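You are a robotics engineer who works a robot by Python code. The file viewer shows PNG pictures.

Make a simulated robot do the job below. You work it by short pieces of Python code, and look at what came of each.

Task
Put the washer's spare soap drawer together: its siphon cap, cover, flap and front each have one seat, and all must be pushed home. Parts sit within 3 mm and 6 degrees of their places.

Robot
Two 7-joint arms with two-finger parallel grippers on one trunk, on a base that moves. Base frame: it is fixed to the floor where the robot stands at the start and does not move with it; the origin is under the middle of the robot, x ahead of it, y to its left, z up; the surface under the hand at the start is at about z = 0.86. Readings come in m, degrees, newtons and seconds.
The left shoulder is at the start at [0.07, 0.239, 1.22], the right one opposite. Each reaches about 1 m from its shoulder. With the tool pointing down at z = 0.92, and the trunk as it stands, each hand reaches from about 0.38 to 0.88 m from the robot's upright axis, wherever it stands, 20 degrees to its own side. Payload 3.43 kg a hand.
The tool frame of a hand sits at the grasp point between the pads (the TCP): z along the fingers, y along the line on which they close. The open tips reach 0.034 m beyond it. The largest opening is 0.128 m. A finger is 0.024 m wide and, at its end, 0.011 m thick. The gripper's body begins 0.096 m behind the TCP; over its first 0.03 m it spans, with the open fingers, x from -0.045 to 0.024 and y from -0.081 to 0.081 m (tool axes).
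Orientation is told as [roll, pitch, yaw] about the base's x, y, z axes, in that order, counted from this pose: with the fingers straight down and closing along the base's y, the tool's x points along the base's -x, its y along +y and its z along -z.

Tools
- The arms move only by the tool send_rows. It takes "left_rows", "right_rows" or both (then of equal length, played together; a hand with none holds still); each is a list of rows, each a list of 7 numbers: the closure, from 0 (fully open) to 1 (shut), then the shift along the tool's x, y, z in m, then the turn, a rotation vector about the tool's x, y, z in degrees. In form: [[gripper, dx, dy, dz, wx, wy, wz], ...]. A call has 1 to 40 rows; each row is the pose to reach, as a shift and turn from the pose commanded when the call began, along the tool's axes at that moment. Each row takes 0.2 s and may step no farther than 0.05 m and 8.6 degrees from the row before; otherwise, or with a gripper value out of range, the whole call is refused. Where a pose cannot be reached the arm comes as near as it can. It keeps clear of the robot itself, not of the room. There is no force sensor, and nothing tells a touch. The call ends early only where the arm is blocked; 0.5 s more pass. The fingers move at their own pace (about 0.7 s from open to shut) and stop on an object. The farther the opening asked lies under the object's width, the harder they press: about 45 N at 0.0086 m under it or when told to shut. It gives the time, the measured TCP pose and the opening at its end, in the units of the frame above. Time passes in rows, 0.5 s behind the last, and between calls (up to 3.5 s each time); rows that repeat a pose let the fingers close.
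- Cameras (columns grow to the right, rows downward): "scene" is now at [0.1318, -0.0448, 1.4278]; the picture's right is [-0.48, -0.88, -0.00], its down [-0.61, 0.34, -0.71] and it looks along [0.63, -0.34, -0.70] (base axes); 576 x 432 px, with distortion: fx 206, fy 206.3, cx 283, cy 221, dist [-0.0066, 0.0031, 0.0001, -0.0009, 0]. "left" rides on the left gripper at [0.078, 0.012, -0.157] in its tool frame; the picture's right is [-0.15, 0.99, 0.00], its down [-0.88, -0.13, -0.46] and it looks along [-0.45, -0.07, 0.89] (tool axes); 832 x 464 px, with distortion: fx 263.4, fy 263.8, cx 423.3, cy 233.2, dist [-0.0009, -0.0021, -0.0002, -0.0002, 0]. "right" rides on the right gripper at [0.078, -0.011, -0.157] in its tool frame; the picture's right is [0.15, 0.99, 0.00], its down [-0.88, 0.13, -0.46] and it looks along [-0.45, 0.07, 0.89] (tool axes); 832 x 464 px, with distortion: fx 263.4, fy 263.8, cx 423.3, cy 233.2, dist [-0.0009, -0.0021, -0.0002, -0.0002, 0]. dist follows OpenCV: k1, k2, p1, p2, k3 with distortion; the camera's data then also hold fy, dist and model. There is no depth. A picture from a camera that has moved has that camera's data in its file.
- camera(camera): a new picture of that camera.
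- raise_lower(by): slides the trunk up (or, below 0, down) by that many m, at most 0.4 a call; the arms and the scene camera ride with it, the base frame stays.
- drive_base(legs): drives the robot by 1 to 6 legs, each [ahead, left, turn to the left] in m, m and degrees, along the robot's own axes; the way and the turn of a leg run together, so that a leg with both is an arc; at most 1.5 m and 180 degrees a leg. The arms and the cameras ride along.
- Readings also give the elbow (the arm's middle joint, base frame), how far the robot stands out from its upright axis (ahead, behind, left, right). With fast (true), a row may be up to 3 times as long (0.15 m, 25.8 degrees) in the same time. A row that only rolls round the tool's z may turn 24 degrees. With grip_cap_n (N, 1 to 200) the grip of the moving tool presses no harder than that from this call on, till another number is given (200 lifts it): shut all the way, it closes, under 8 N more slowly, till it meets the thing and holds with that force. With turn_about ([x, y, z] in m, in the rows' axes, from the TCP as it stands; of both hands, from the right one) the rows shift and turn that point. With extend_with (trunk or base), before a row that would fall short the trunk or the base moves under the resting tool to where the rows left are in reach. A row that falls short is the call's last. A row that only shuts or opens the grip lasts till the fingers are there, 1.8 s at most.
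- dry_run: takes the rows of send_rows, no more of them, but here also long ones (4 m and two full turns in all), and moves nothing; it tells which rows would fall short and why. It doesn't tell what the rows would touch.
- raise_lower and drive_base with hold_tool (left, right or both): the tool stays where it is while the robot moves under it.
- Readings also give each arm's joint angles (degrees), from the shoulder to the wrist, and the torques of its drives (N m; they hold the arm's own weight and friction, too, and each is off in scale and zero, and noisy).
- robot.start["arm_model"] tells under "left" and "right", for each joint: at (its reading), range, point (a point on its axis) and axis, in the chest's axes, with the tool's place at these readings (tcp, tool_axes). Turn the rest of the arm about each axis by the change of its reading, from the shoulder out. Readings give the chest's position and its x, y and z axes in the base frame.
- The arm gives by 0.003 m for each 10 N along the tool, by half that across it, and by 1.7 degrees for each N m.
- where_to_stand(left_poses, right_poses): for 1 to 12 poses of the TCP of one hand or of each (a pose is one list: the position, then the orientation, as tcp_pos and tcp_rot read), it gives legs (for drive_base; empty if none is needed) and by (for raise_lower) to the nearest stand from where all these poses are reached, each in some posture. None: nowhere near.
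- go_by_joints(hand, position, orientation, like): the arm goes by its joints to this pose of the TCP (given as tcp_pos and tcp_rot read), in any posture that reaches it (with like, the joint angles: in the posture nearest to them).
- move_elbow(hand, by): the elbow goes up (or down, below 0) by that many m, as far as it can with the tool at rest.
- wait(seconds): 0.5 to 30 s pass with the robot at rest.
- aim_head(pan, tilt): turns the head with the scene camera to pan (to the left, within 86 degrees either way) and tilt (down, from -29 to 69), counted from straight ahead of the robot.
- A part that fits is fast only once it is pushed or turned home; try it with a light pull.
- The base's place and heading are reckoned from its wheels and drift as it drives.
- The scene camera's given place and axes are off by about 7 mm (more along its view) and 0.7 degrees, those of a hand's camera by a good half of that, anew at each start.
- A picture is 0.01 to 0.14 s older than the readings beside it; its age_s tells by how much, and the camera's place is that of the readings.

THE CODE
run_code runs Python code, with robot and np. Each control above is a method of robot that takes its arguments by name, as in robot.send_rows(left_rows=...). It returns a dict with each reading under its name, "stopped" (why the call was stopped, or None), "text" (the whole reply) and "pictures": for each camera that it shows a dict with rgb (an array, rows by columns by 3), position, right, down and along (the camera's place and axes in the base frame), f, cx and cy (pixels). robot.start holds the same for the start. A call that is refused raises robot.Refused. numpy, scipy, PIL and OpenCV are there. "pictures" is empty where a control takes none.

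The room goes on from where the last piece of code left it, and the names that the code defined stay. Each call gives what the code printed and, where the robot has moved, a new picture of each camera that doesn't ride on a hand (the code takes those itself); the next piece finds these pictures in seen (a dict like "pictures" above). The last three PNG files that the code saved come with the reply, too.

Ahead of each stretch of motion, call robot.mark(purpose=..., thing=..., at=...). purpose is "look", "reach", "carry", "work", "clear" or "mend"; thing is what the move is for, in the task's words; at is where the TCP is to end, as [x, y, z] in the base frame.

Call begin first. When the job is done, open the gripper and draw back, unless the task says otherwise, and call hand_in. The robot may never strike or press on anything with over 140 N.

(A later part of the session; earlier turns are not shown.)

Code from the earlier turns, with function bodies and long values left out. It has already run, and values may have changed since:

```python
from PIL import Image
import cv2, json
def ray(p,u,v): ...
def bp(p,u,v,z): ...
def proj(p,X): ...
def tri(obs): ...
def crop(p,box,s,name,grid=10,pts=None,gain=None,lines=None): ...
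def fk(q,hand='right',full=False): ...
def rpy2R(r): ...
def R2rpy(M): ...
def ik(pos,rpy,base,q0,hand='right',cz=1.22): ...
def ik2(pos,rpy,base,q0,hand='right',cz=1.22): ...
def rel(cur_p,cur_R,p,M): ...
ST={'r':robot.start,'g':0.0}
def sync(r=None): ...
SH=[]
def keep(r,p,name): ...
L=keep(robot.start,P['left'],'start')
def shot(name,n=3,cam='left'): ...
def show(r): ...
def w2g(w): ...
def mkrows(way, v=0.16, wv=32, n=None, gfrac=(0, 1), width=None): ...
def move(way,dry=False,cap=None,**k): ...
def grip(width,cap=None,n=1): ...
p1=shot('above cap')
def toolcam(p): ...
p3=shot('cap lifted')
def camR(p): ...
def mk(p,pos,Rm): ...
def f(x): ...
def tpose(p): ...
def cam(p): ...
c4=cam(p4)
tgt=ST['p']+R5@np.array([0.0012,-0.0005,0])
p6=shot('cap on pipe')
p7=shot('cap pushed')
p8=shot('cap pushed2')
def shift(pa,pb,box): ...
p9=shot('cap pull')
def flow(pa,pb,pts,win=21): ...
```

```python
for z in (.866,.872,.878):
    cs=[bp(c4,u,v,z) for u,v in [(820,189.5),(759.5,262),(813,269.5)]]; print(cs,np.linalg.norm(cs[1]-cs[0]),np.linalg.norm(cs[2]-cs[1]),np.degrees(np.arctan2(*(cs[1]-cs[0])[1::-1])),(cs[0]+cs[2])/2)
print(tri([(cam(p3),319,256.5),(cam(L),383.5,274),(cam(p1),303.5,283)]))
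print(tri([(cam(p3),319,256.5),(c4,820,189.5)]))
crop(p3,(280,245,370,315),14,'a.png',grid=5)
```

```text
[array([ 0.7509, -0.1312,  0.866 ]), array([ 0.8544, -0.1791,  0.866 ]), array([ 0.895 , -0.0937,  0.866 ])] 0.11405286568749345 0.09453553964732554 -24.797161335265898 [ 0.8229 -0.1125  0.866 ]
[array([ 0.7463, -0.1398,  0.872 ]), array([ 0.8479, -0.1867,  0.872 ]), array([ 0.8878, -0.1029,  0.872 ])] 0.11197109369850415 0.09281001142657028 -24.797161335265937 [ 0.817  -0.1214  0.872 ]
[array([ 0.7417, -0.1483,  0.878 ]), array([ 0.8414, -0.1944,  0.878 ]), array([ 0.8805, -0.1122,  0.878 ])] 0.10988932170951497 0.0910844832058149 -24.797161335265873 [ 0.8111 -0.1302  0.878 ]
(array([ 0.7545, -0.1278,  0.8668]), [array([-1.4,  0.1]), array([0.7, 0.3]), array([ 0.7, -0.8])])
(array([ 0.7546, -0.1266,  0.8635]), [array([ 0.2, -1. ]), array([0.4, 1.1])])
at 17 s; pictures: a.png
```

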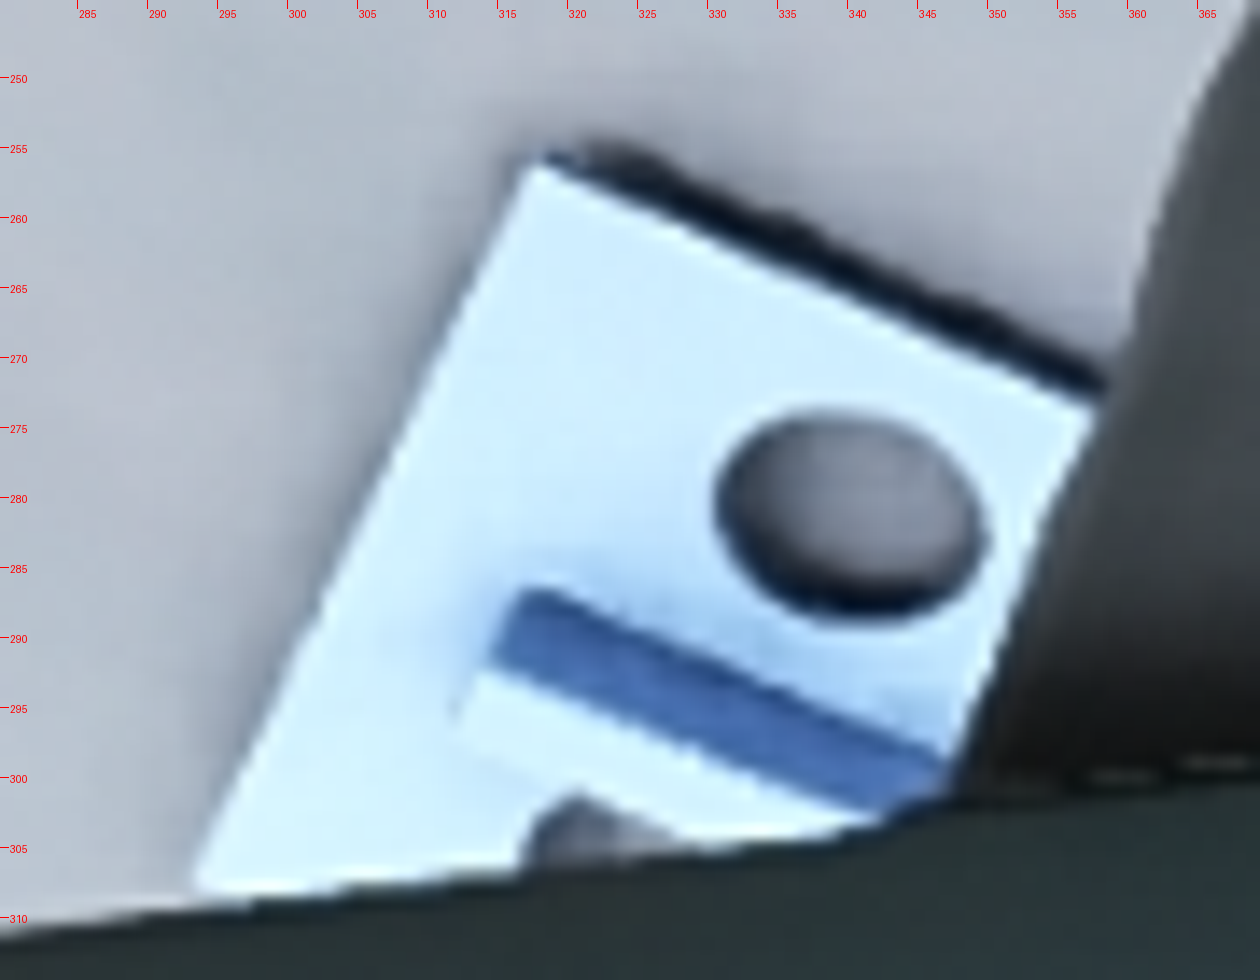

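```python
robot.mark(purpose='clear',thing='siphon cap',at=[0.545,-0.58,1.01])
move([([tgt[0],tgt[1],0.9115],[0,0,-8.3])],n=2)
grip(0.034)
move([([tgt[0],tgt[1],0.965],[0,0,-8.3]),([0.56,-0.57,1.02],[0,0,0])],v=0.16)
p10=shot('after cap')
robot.mark(purpose='reach',thing='cover',at=[0.823,-0.1125,0.905])
way=[([0.70,-0.33,1.03],[0,0,34]),([0.823,-0.1125,0.985],[0,0,65.2])]
move(way,dry=True,v=0.22,width=0.045)
move(way,v=0.22,width=0.045)
p11=shot('over cover'); Image.fromarray(p11['rgb']).resize((1664,928),Image.BICUBIC).save('a.png')
crop(p10,(260,80,520,320),6,'b.png')
```

```text
t 17.6 stopped None pos [0.5366, -0.596, 0.9131] rot [-0.1, -0.2, -8.3] w 0.0199
 q [82.3, 19.5, -90.6, 100.7, -98.0, 88.0, -85.0] tq [25.51, 1.43, 9.48, 0.55, 0.26, -0.15, -0.15] chest [0.0055, -0.4084, 1.2213]
 meas-cmd mm [ 1.5 -0.2  1.6] deg [-0.13 -0.18 -0.  ]
t 18.2 stopped None pos [0.5356, -0.5961, 0.9124] rot [0.0, -0.2, -8.3] w 0.0336
 q [82.2, 19.5, -90.6, 100.8, -98.1, 88.0, -84.8] tq [26.37, 1.93, 9.87, 0.42, 0.07, -0.03, -0.16] chest [0.0057, -0.4085, 1.2212]
 meas-cmd mm [ 0.5 -0.3  0.9] deg [-0.03 -0.2  -0.  ]
t 19.8 stopped None pos [0.5601, -0.57, 1.0212] rot [-0.1, -0.2, 0.2] w 0.0336
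 q [90.4, 23.3, -84.7, 101.6, -89.0, 94.9, -79.5] tq [27.69, 1.45, 9.76, -1.34, 0.03, 0.09, -0.01] chest [0.0057, -0.4084, 1.2212]
 meas-cmd mm [0.1 0.  1.2] deg [-0.1 -0.2  0.2]
16 every row is in reach
t 24.4 stopped None pos [0.8246, -0.1111, 0.9832] rot [-0.2, 0.3, 65.1] w 0.0452
 q [86.0, 60.1, -83.9, 68.2, -92.5, 91.3, -85.1] tq [22.11, 2.56, 8.64, -0.21, -0.15, -0.02, -0.05] chest [0.0053, -0.4053, 1.2264]
 meas-cmd mm [ 1.6  1.4 -1.8] deg [-0.36 -0.06 -0.1 ]
at 24 s; pictures: scene, a.png, b.png
```

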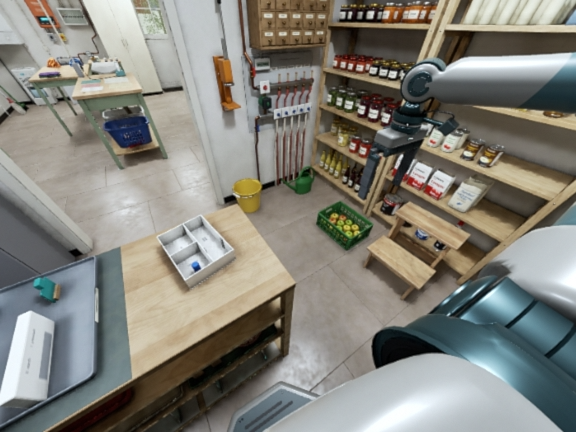

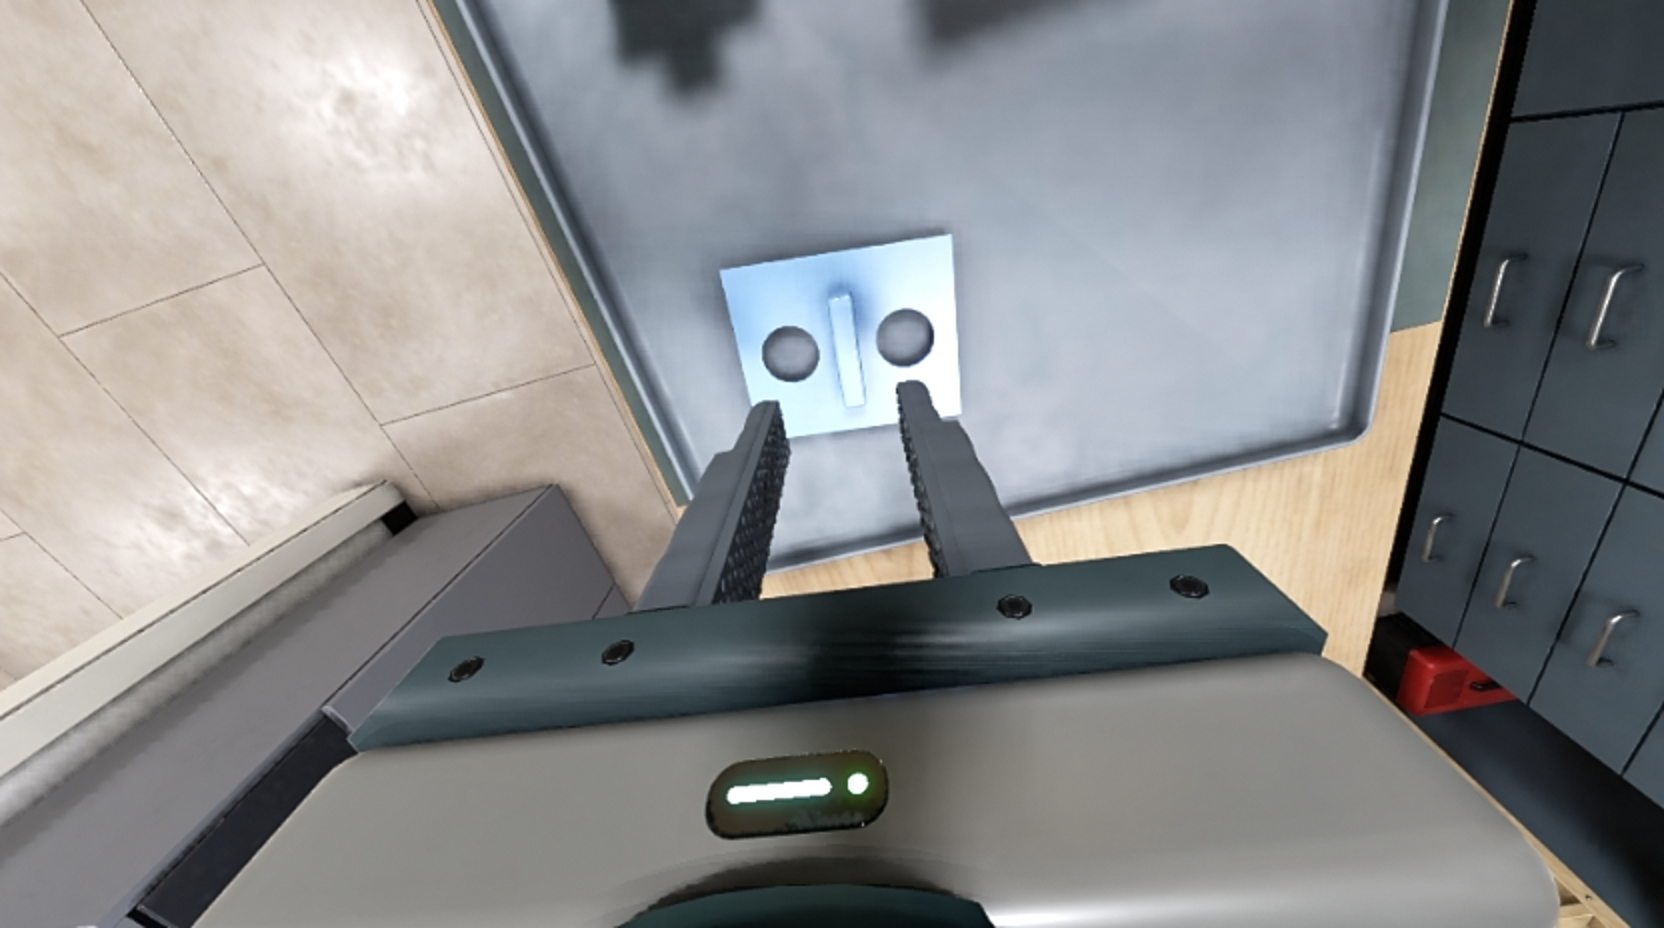

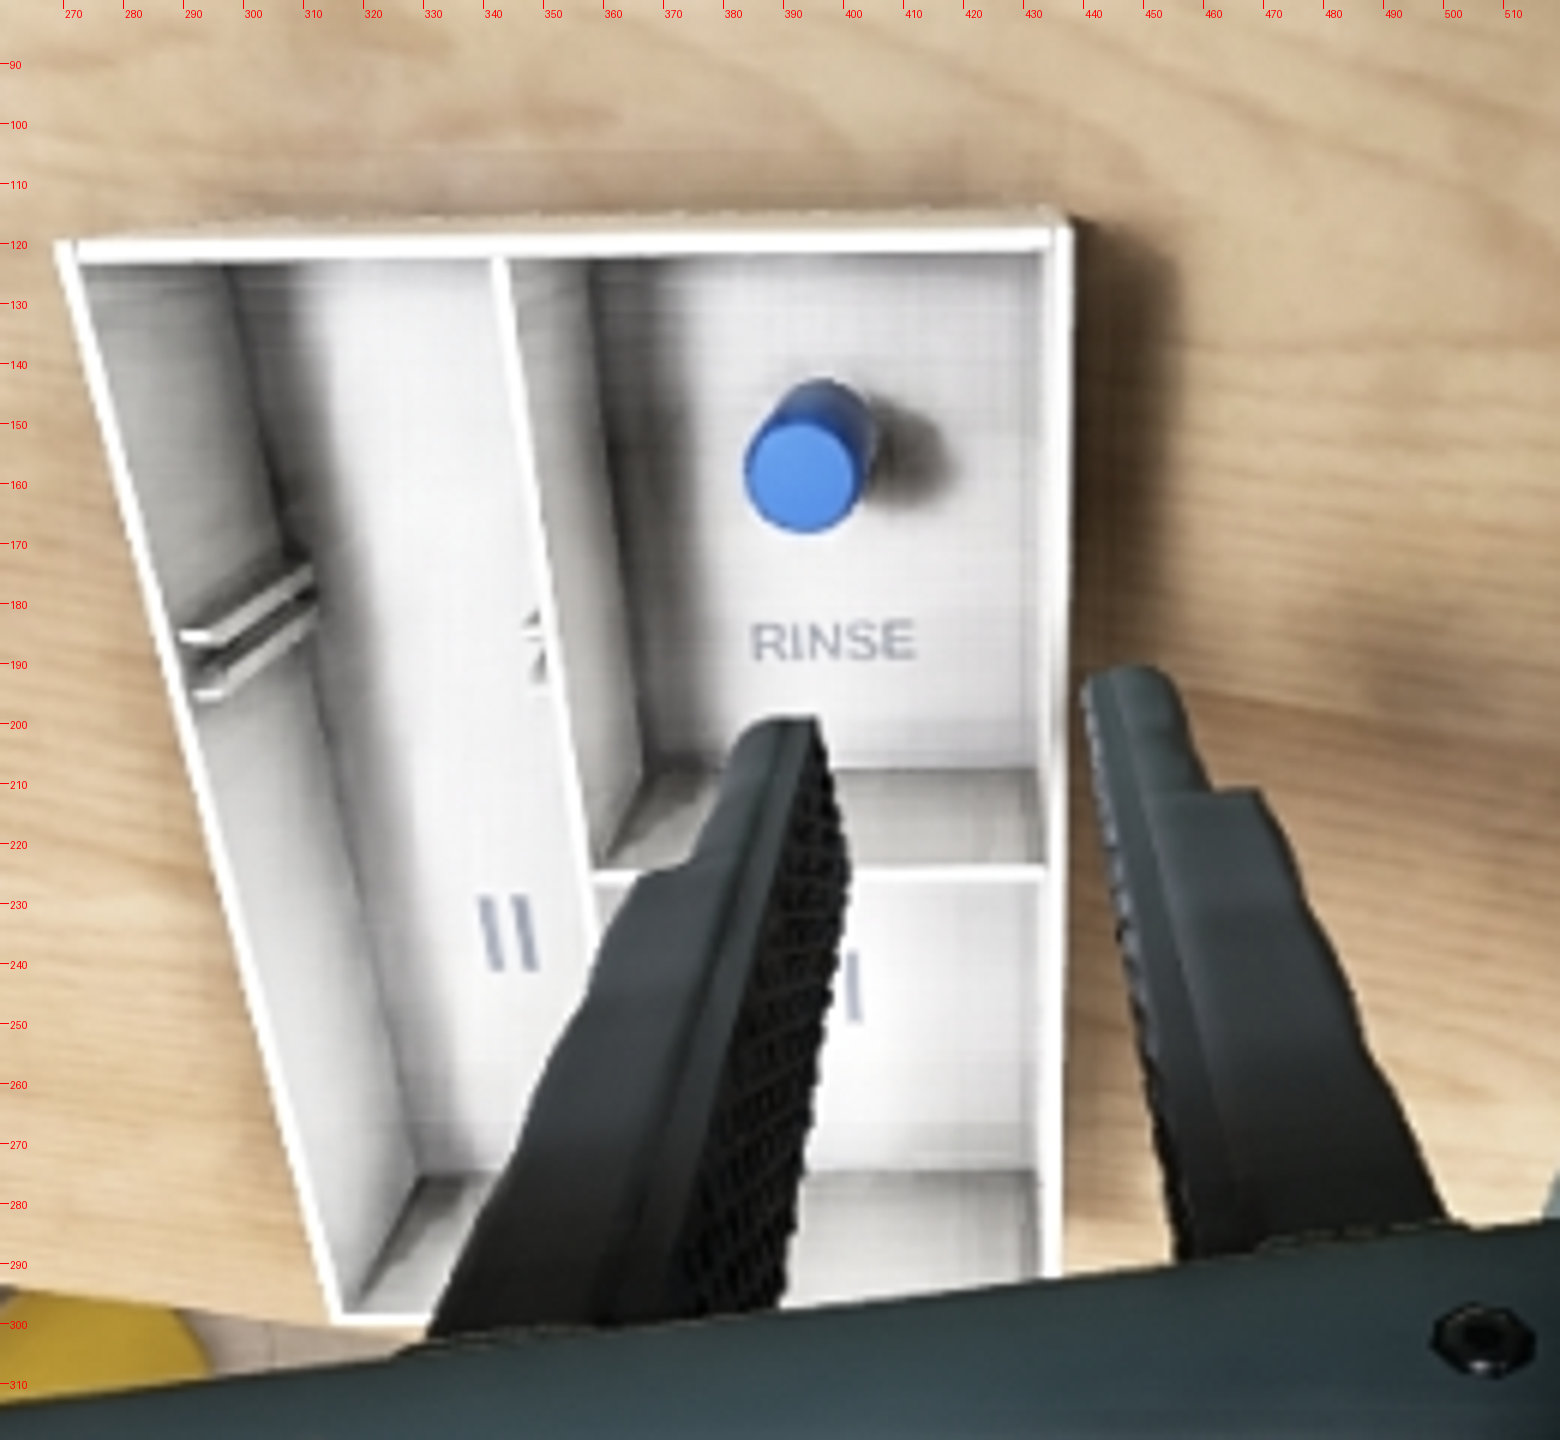

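```python
c11=cam(p11); c10=cam(p10)
crop(p11,(345,105,495,230),10,'a.png',grid=5)
for z in (.864,.867,.870):
    cs=[bp(c11,u,v,z) for u,v in [(359.8,134.7),(475.5,116.5),(480.3,206.7),(395.3,176.3),(452.3,168.2)]]
    print(np.array(cs),np.linalg.norm(cs[1]-cs[0]),np.linalg.norm(cs[2]-cs[1]),np.degrees(np.arctan2(*(cs[0]-cs[1])[1::-1])),np.degrees(np.arctan2(*(cs[2]-cs[1])[1::-1])),(cs[0]+cs[2])/2,(cs[3]+cs[4])/2)
print(tri([(c11,359.8,134.7),(c4,759.5,262)]),tri([(c11,475.5,116.5),(c4,820,189.5)]))
```

```text
[[ 0.85   -0.1825  0.864 ]
 [ 0.7457 -0.1335  0.864 ]
 [ 0.7856 -0.0482  0.864 ]
 [ 0.8452 -0.1291  0.864 ]
 [ 0.7899 -0.1029  0.864 ]] 0.11526287059856871 0.09418124642993633 -25.140753152033692 64.94996405895365 [ 0.8178 -0.1153  0.864 ] [ 0.8176 -0.116   0.864 ]
[[ 0.8493 -0.1824  0.867 ]
 [ 0.7461 -0.1339  0.867 ]
 [ 0.7855 -0.0495  0.867 ]
 [ 0.8445 -0.1295  0.867 ]
 [ 0.7898 -0.1037  0.867 ]] 0.11402330404655052 0.09316839708568801 -25.140753152033696 64.94996405895365 [ 0.8174 -0.1159  0.867 ] [ 0.8172 -0.1166  0.867 ]
[[ 0.8485 -0.1823  0.87  ]
 [ 0.7464 -0.1344  0.87  ]
 [ 0.7854 -0.0509  0.87  ]
 [ 0.8438 -0.13    0.87  ]
 [ 0.7897 -0.1044  0.87  ]] 0.11278373749453222 0.09215554774143975 -25.1407531520337 64.94996405895365 [ 0.817  -0.1166  0.87  ] [ 0.8168 -0.1172  0.87  ]
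(array([ 0.8497, -0.1829,  0.8692]), [array([-1.2,  0.1]), array([ 0.4, -0.7])]) (array([ 0.7474, -0.135 ,  0.8694]), [array([-1.4, -0. ]), array([ 1.1, -0.8])])
at 24 s; pictures: a.png
```

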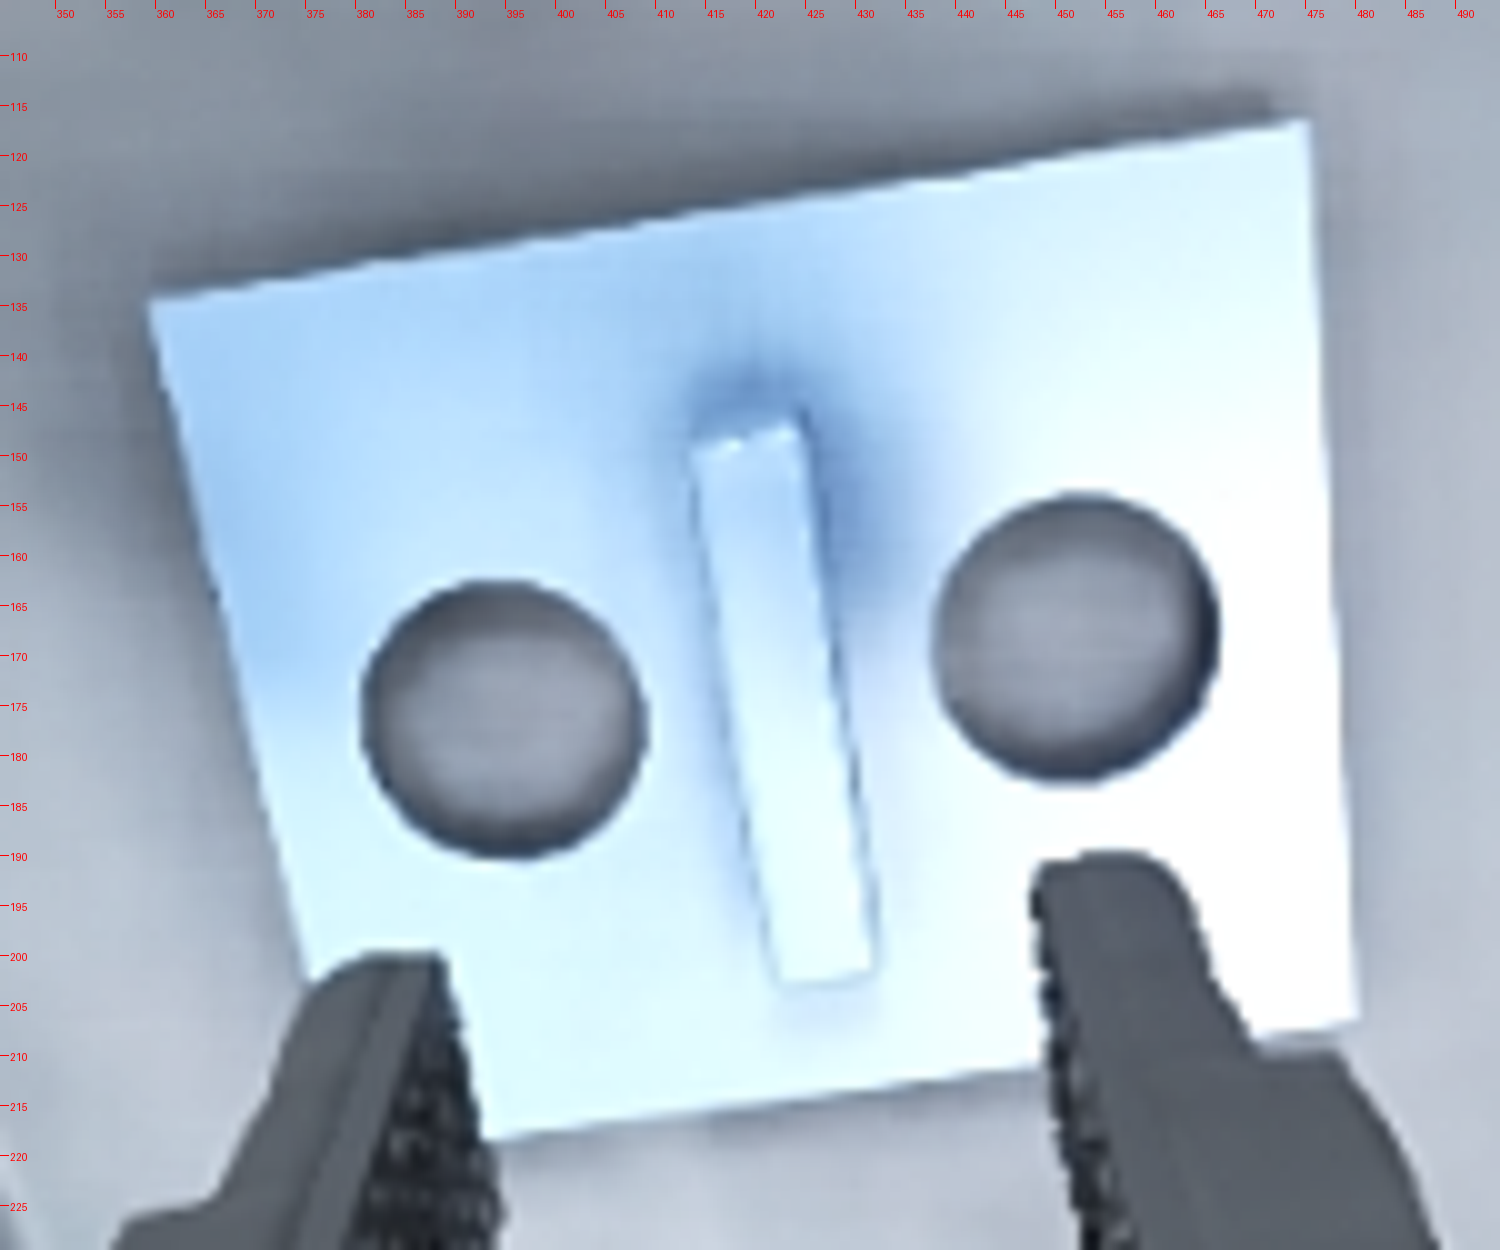

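```python
print(tri([(c11,414,149.5),(c4,810,238.5)]),tri([(c11,424.5,147.3),(c4,815.5,232.5)]))
t11,R11=tpose(p11); off=t11-ST['p']; print(off,R2rpy(R11))
robot.mark(purpose='reach',thing='cover',at=[0.817,-0.1165,0.907])
g=np.array([0.8172,-0.1165,0.9075])-off*[1,1,0.5]
move([(g,[0,0,65.05])],v=0.10,width=0.03,gfrac=(0.3,1))
p12=shot('at cover'); c12=cam(p12); print(tpose(p12)[0],R2rpy(tpose(p12)[1])); crop(p12,(320,120,520,300),7,'a.png')
```

```text
(array([ 0.8116, -0.144 ,  0.8841]), [array([-1.4,  0. ]), array([ 0.8, -0.9])]) (array([ 0.8025, -0.1404,  0.8847]), [array([-1.8, -0. ]), array([ 1.2, -1.1])])
[ 0.0011  0.0018 -0.0017] [-0.1397  0.332  65.1255]
t 25.8 stopped None pos [0.817, -0.1193, 0.9067] rot [0.1, 0.2, 65.2] w 0.0298
 q [78.9, 59.6, -84.7, 69.0, -93.4, 84.0, -83.7] tq [21.89, 6.27, 8.79, -0.15, 0.03, -0.03, -0.09] chest [0.0053, -0.4054, 1.2265]
 meas-cmd mm [ 0.9 -1.  -1.6] deg [-0.14  0.17  0.15]
[ 0.8163 -0.1186  0.9066] [ 0.1004  0.2438 65.2088]
at 26 s; pictures: scene, a.png
```

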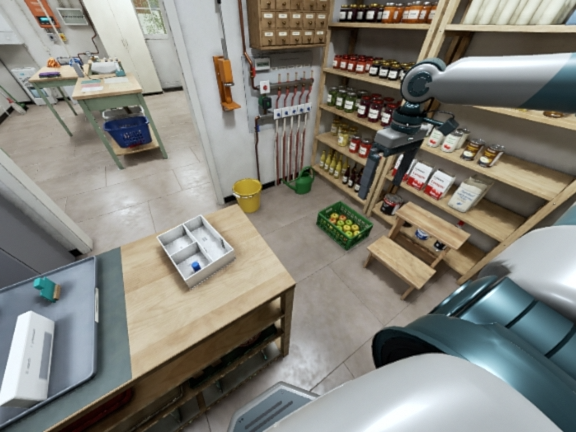

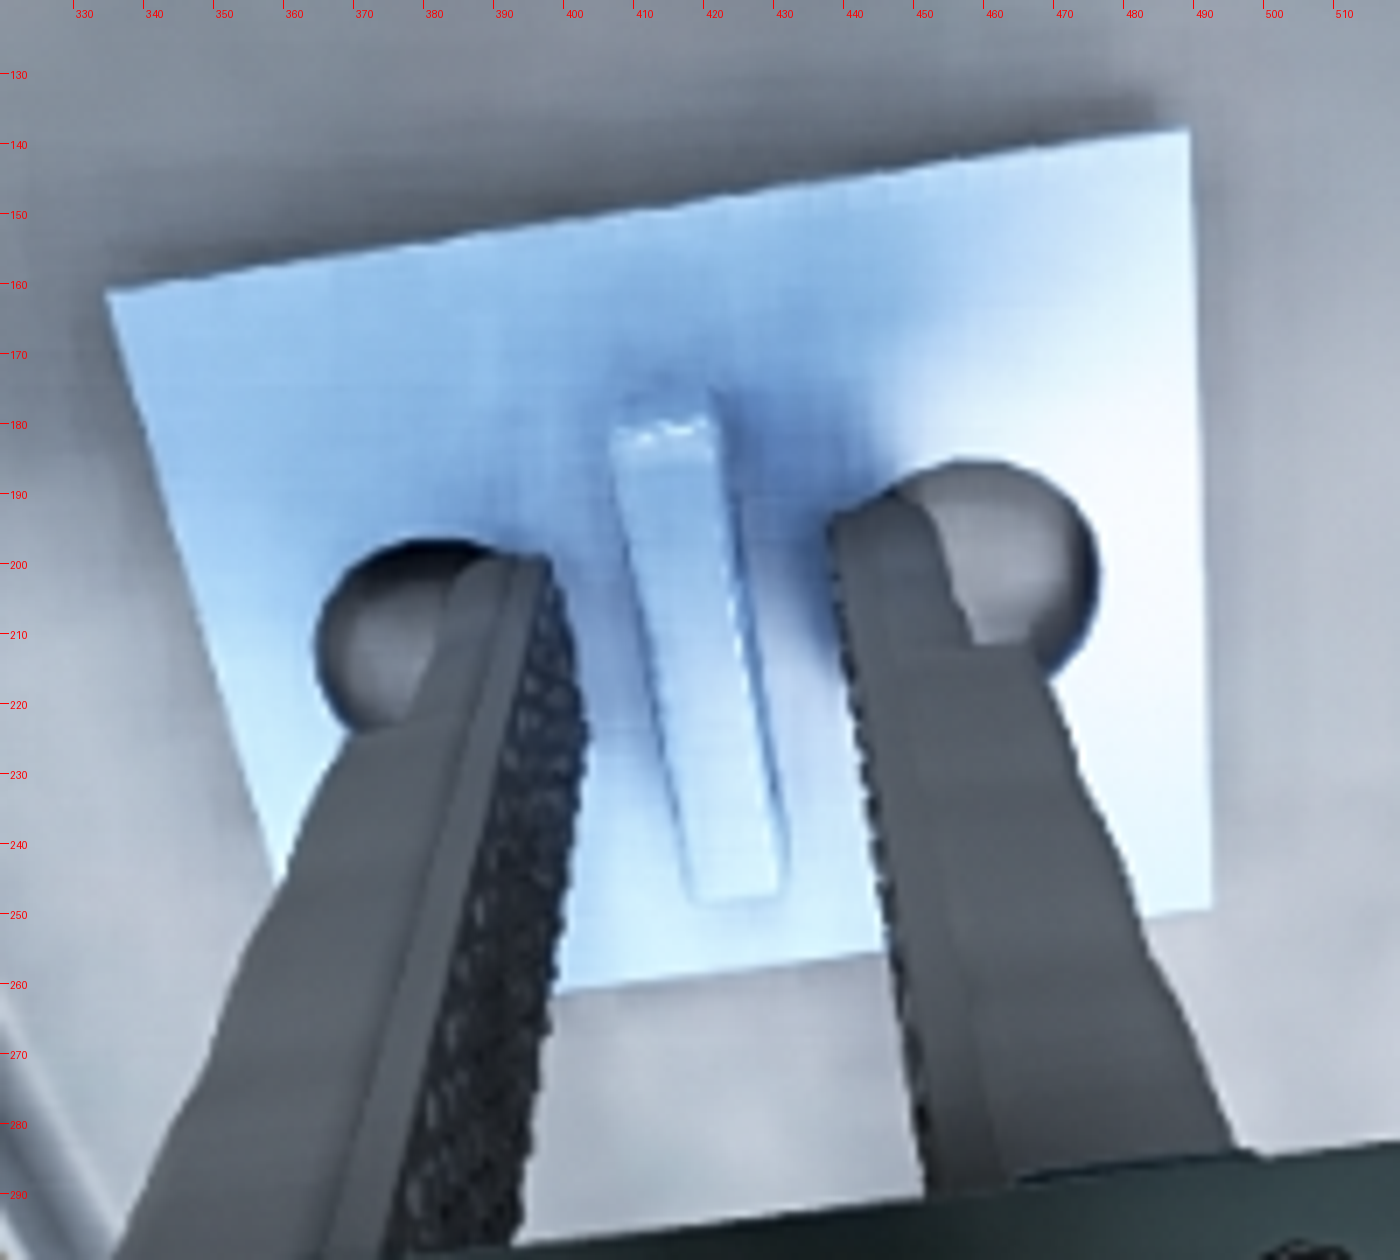

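```python
cs=[tri([(c11,*a),(c12,*b)]) for a,b in [((359.1,134.5),(334.3,161.2)),((475.5,116.3),(489.6,137.5)),((480.5,206.5),(492.8,249.2))]]
for c in cs: print(c)
print(np.linalg.norm(cs[0][0]-cs[1][0]),np.linalg.norm(cs[2][0]-cs[1][0]))
r=grip(0)
p13=shot('cover gripped'); crop(p13,(320,120,520,300),7,'a.png')
```

```text
(array([ 0.8503, -0.1833,  0.8651]), [array([-0.3, -0.3]), array([0.4, 0.3])])
(array([ 0.7446, -0.1328,  0.8577]), [array([ 0.3, -0.2]), array([-0.3,  0.3])])
(array([ 0.7854, -0.0481,  0.8635]), [array([-0.1,  0. ]), array([ 0.1, -0. ])])
0.11743316955565028 0.09422223141646718
t 26.3 stopped None pos [0.8166, -0.1195, 0.9067] rot [0.1, 0.2, 65.2] w 0.0286
 q [78.9, 59.7, -84.7, 69.1, -93.4, 83.9, -83.6] tq [22.15, 5.96, 8.84, -0.15, 0.0, 0.01, -0.05] chest [0.0052, -0.4053, 1.2264]
 meas-cmd mm [ 0.5 -1.2 -1.6] deg [-0.14  0.17  0.15]
at 26 s; pictures: scene, a.png
```

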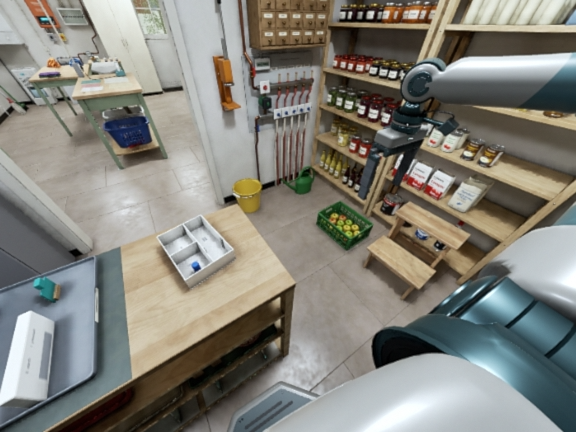

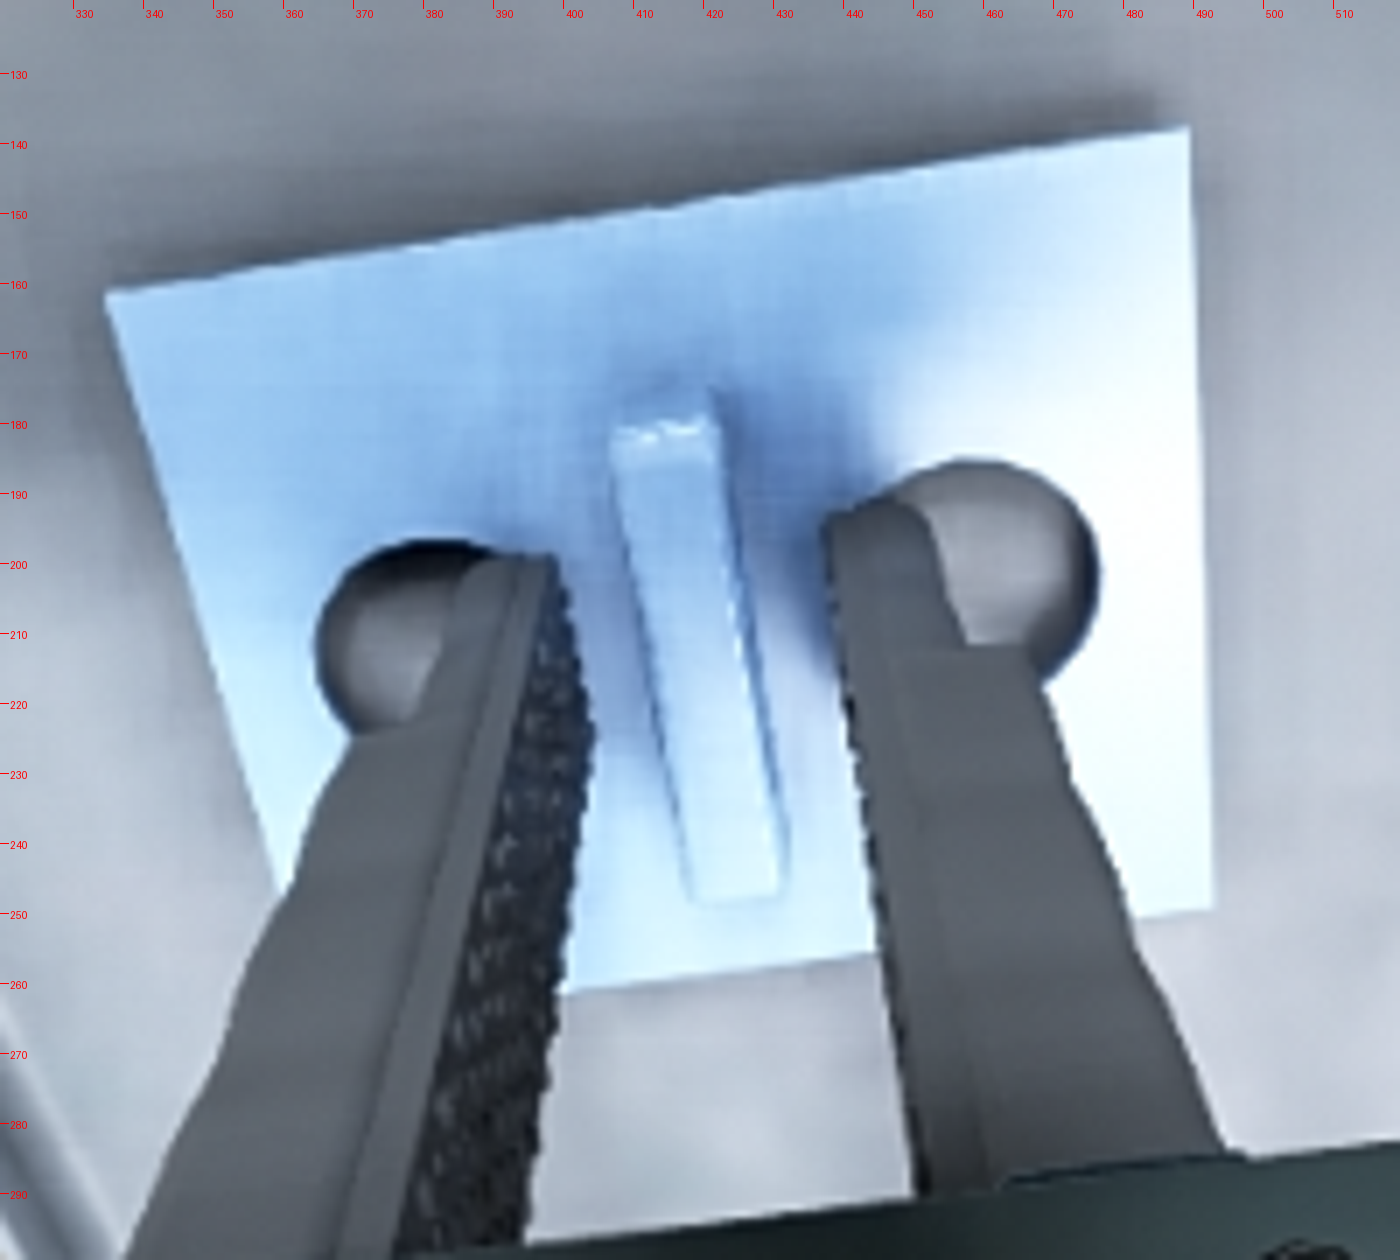

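```python
r=robot.camera(camera='left'); print(r.keys()); print(r['text'])
SH.pop()
p13=shot('cover gripped'); crop(p13,(320,120,520,300),7,'a.png'); print(p13['w'])
```

```text
dict_keys(['stopped', 'text', 'taken', 'pictures'])
taken
0.0286
at 26 s; pictures: a.png
```

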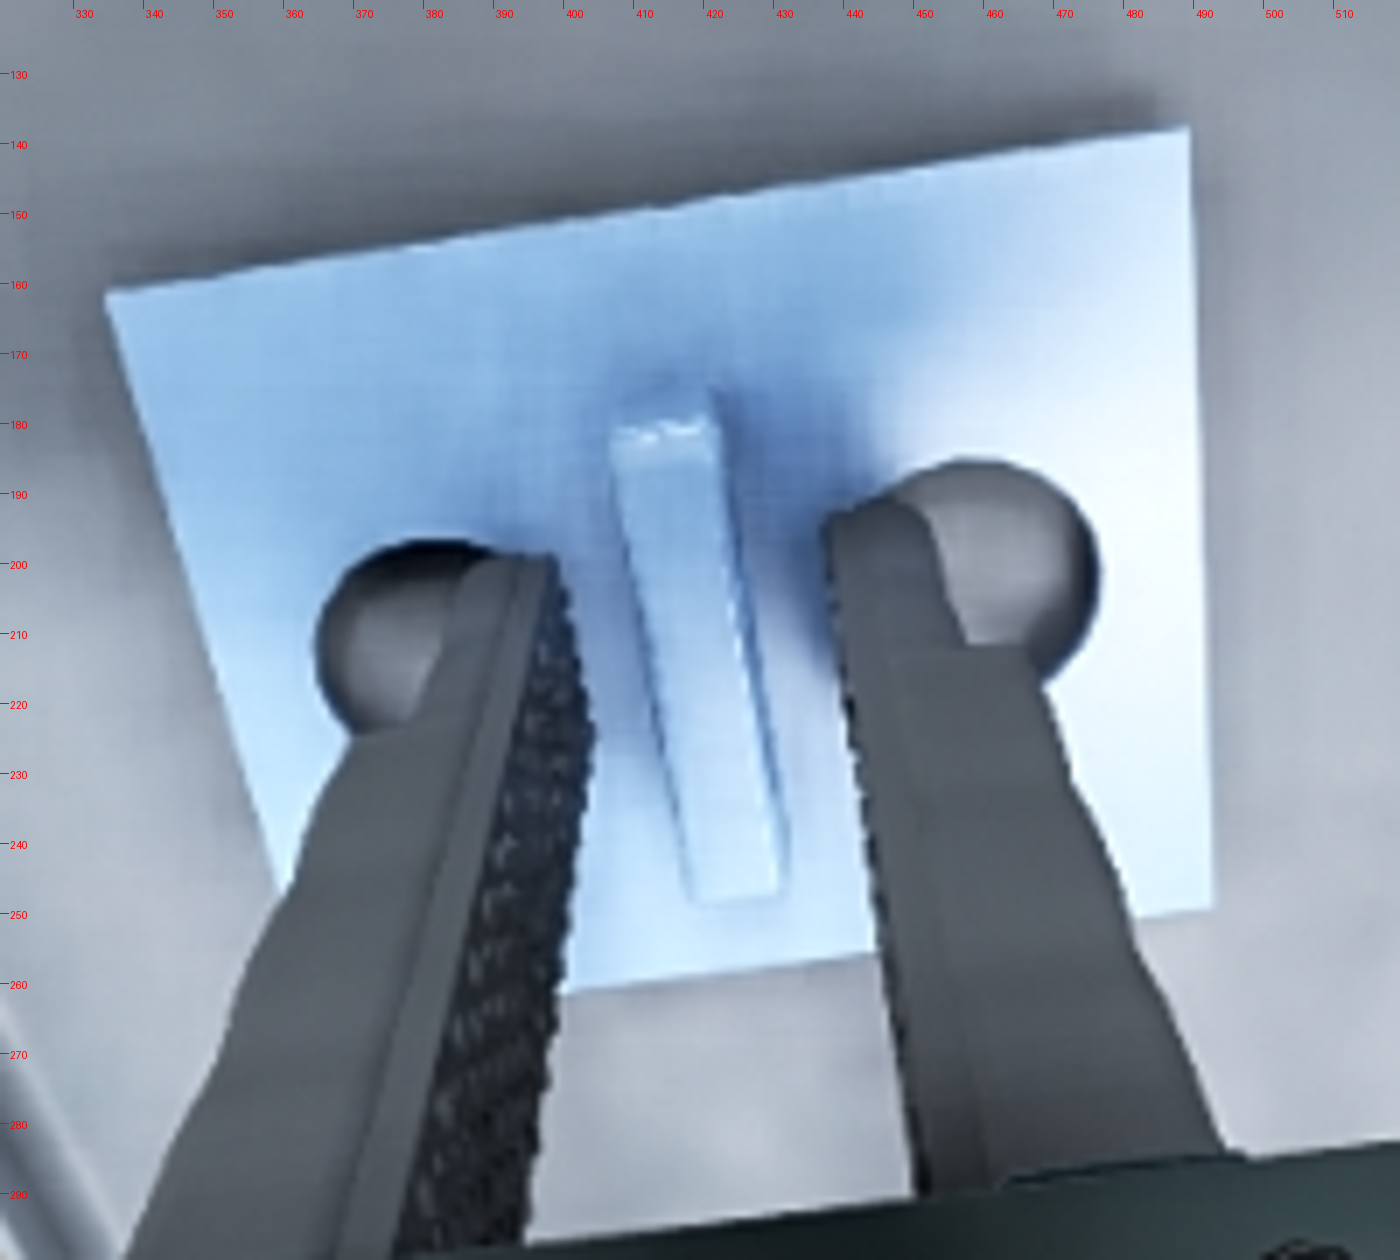

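```python
r=robot.wait(seconds=0.5); ST['r']=r; show(r)
SH.pop()
p13=shot('cover gripped'); crop(p13,(320,120,520,300),7,'a.png'); print(p13['w'])
```

```text
t 26.8 stopped None pos [0.8166, -0.1195, 0.9067] rot [0.1, 0.2, 65.2] w 0.0286
 q [78.9, 59.7, -84.7, 69.1, -93.4, 84.0, -83.6] tq [22.54, 5.87, 8.76, -0.51, -0.07, 0.07, -0.12] chest [0.0053, -0.4054, 1.2264]
 meas-cmd mm [ 0.5 -1.2 -1.6] deg [-0.14  0.17  0.15]
0.0286
at 27 s; pictures: scene, a.png
```

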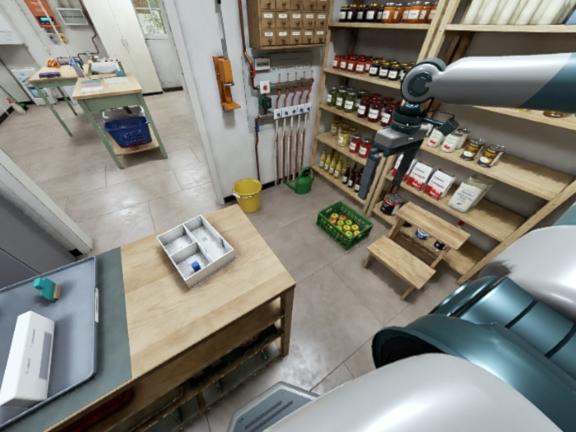

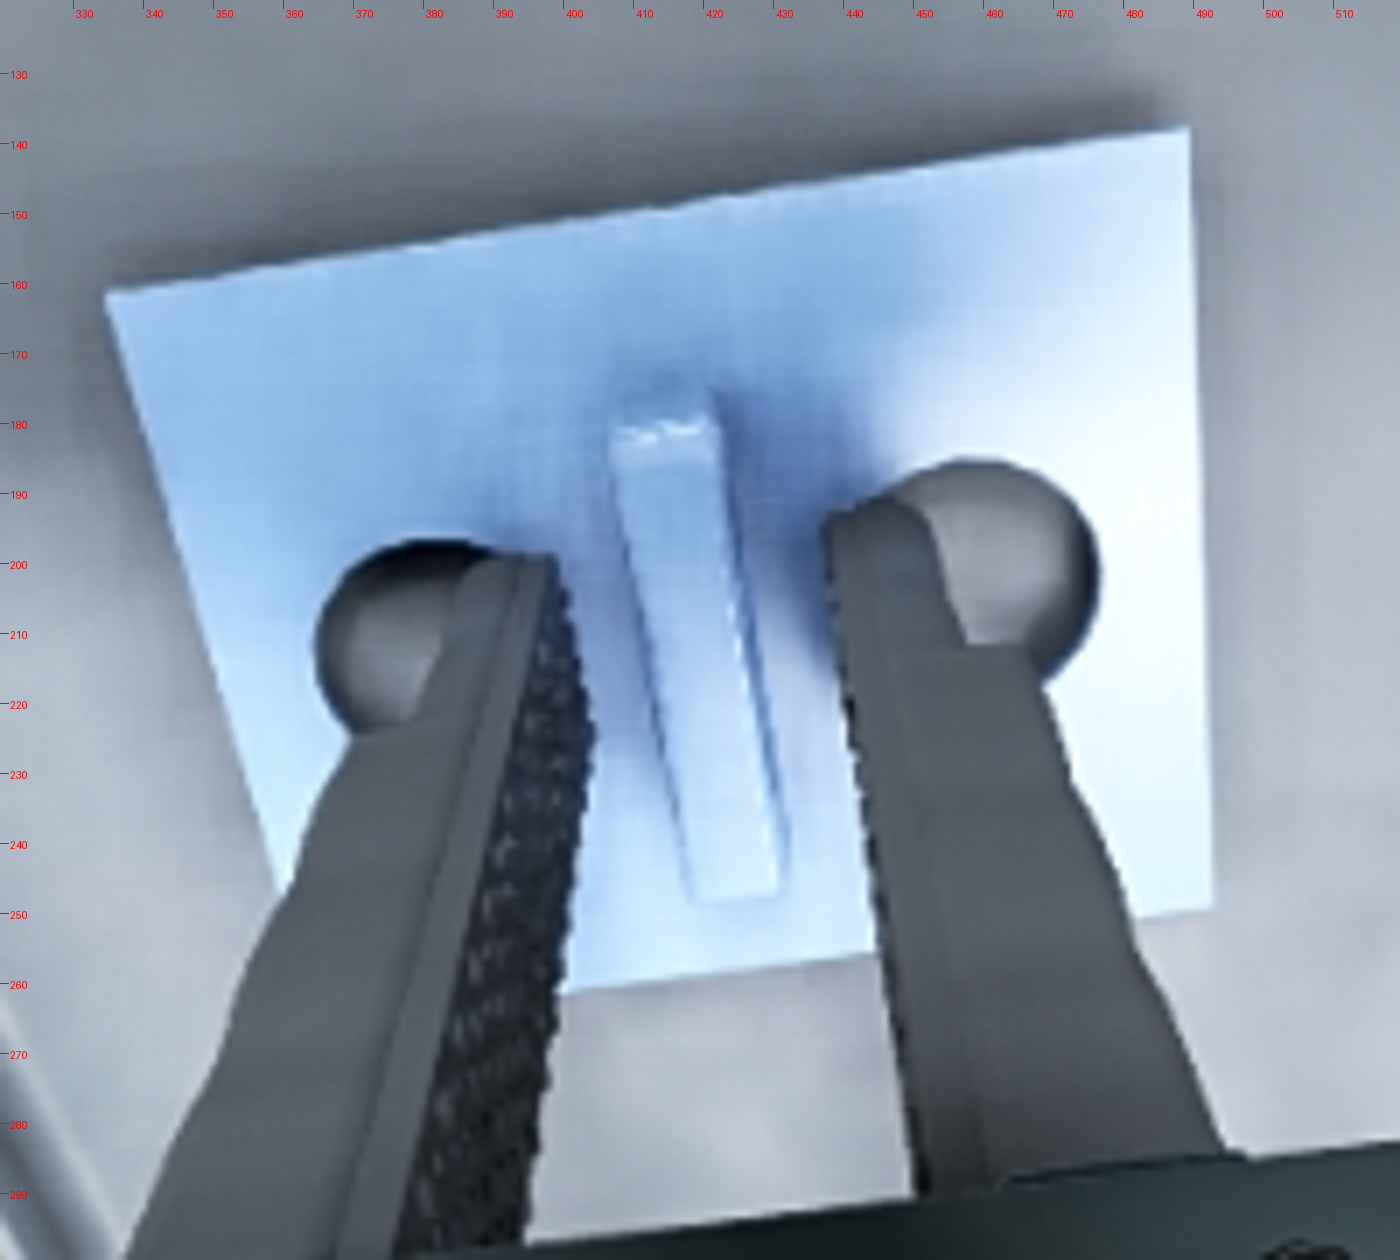

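```python
robot.mark(purpose='mend',thing='cover',at=[0.817,-0.119,0.911])
grip(0.034)
move([(ST['p']+[0.0005,0.0015,0.004],[0,0,65.05])],n=2)
grip(0)
p13=shot('cover gripped'); crop(p13,(320,120,520,300),7,'a.png'); print(tpose(p13)[0])
```

```text
t 27.5 stopped None pos [0.8176, -0.1183, 0.9065] rot [0.2, 0.2, 65.2] w 0.0335
 q [78.9, 59.5, -84.7, 68.9, -93.4, 84.0, -83.7] tq [22.21, 6.39, 9.16, -0.4, -0.09, -0.09, -0.09] chest [0.0053, -0.4054, 1.2264]
 meas-cmd mm [ 1.5 -0.  -1.8] deg [-0.1   0.27  0.15]
t 28.5 stopped None pos [0.8177, -0.1162, 0.9117] rot [0.3, 0.4, 65.1] w 0.0335
 q [79.3, 59.6, -84.5, 68.6, -93.3, 84.5, -84.1] tq [22.71, 6.17, 8.41, -0.17, -0.01, 0.09, -0.08] chest [0.0052, -0.4053, 1.2264]
 meas-cmd mm [ 1.1  0.6 -0.6] deg [-0.24  0.44  0.05]
t 29.0 stopped None pos [0.8173, -0.1164, 0.9116] rot [0.1, 0.2, 65.1] w 0.0106
 q [79.3, 59.6, -84.5, 68.7, -93.3, 84.5, -84.0] tq [22.56, 6.34, 8.44, -0.07, -0.03, -0.03, -0.08] chest [0.0053, -0.4053, 1.2264]
 meas-cmd mm [ 0.7  0.4 -0.7] deg [-0.14  0.17  0.05]
[ 0.8171 -0.1168  0.9114]
at 29 s; pictures: scene, a.png
```

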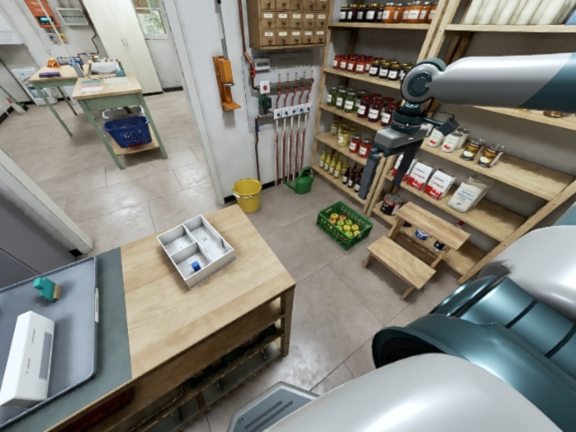

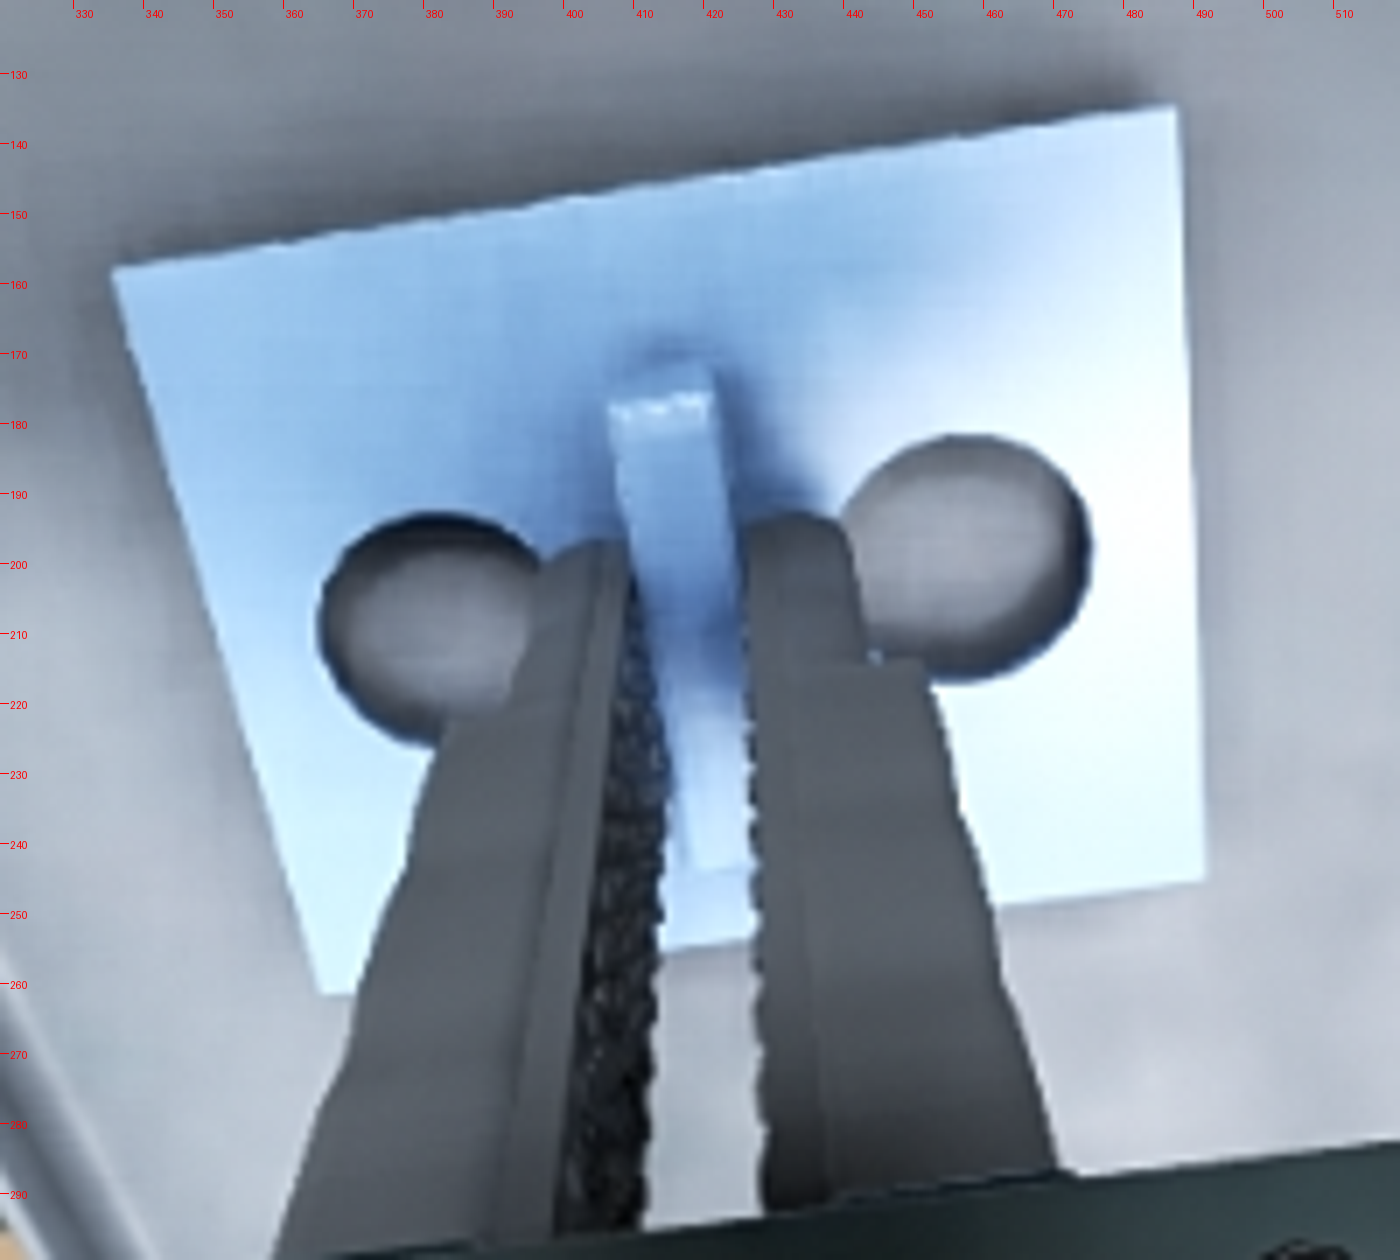

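```python
robot.mark(purpose='carry',thing='cover',at=[0.5653,-0.5999,0.95])
way=[([0.815,-0.120,0.96],[0,0,65.05]),([0.785,-0.19,1.025],[0,0,67]),([0.64,-0.47,1.03],[0,0,78]),([0.5653,-0.5999,1.0],[0,0,82])]
move(way,v=0.2)
p14=shot('cover over drawer'); c14=cam(p14); print(tpose(p14)[0],R2rpy(tpose(p14)[1])); Image.fromarray(p14['rgb']).resize((1664,928),Image.BICUBIC).save('a.png')
crop(p14,(240,60,520,300),6,'b.png')
```

```text
t 33.9 stopped None pos [0.5655, -0.6011, 1.0009] rot [0.2, 0.6, 81.8] w 0.0106
 q [88.0, 19.5, -84.9, 96.5, -91.4, 94.0, 0.6] tq [27.76, 2.03, 10.26, -0.31, -0.04, 0.05, -0.16] chest [0.0043, -0.4074, 1.2235]
 meas-cmd mm [ 0.2 -1.2  0.9] deg [-0.57  0.28 -0.2 ]
[ 0.5656 -0.6006  1.0009] [ 0.1919  0.5593 81.9281]
at 34 s; pictures: scene, a.png, b.png
```

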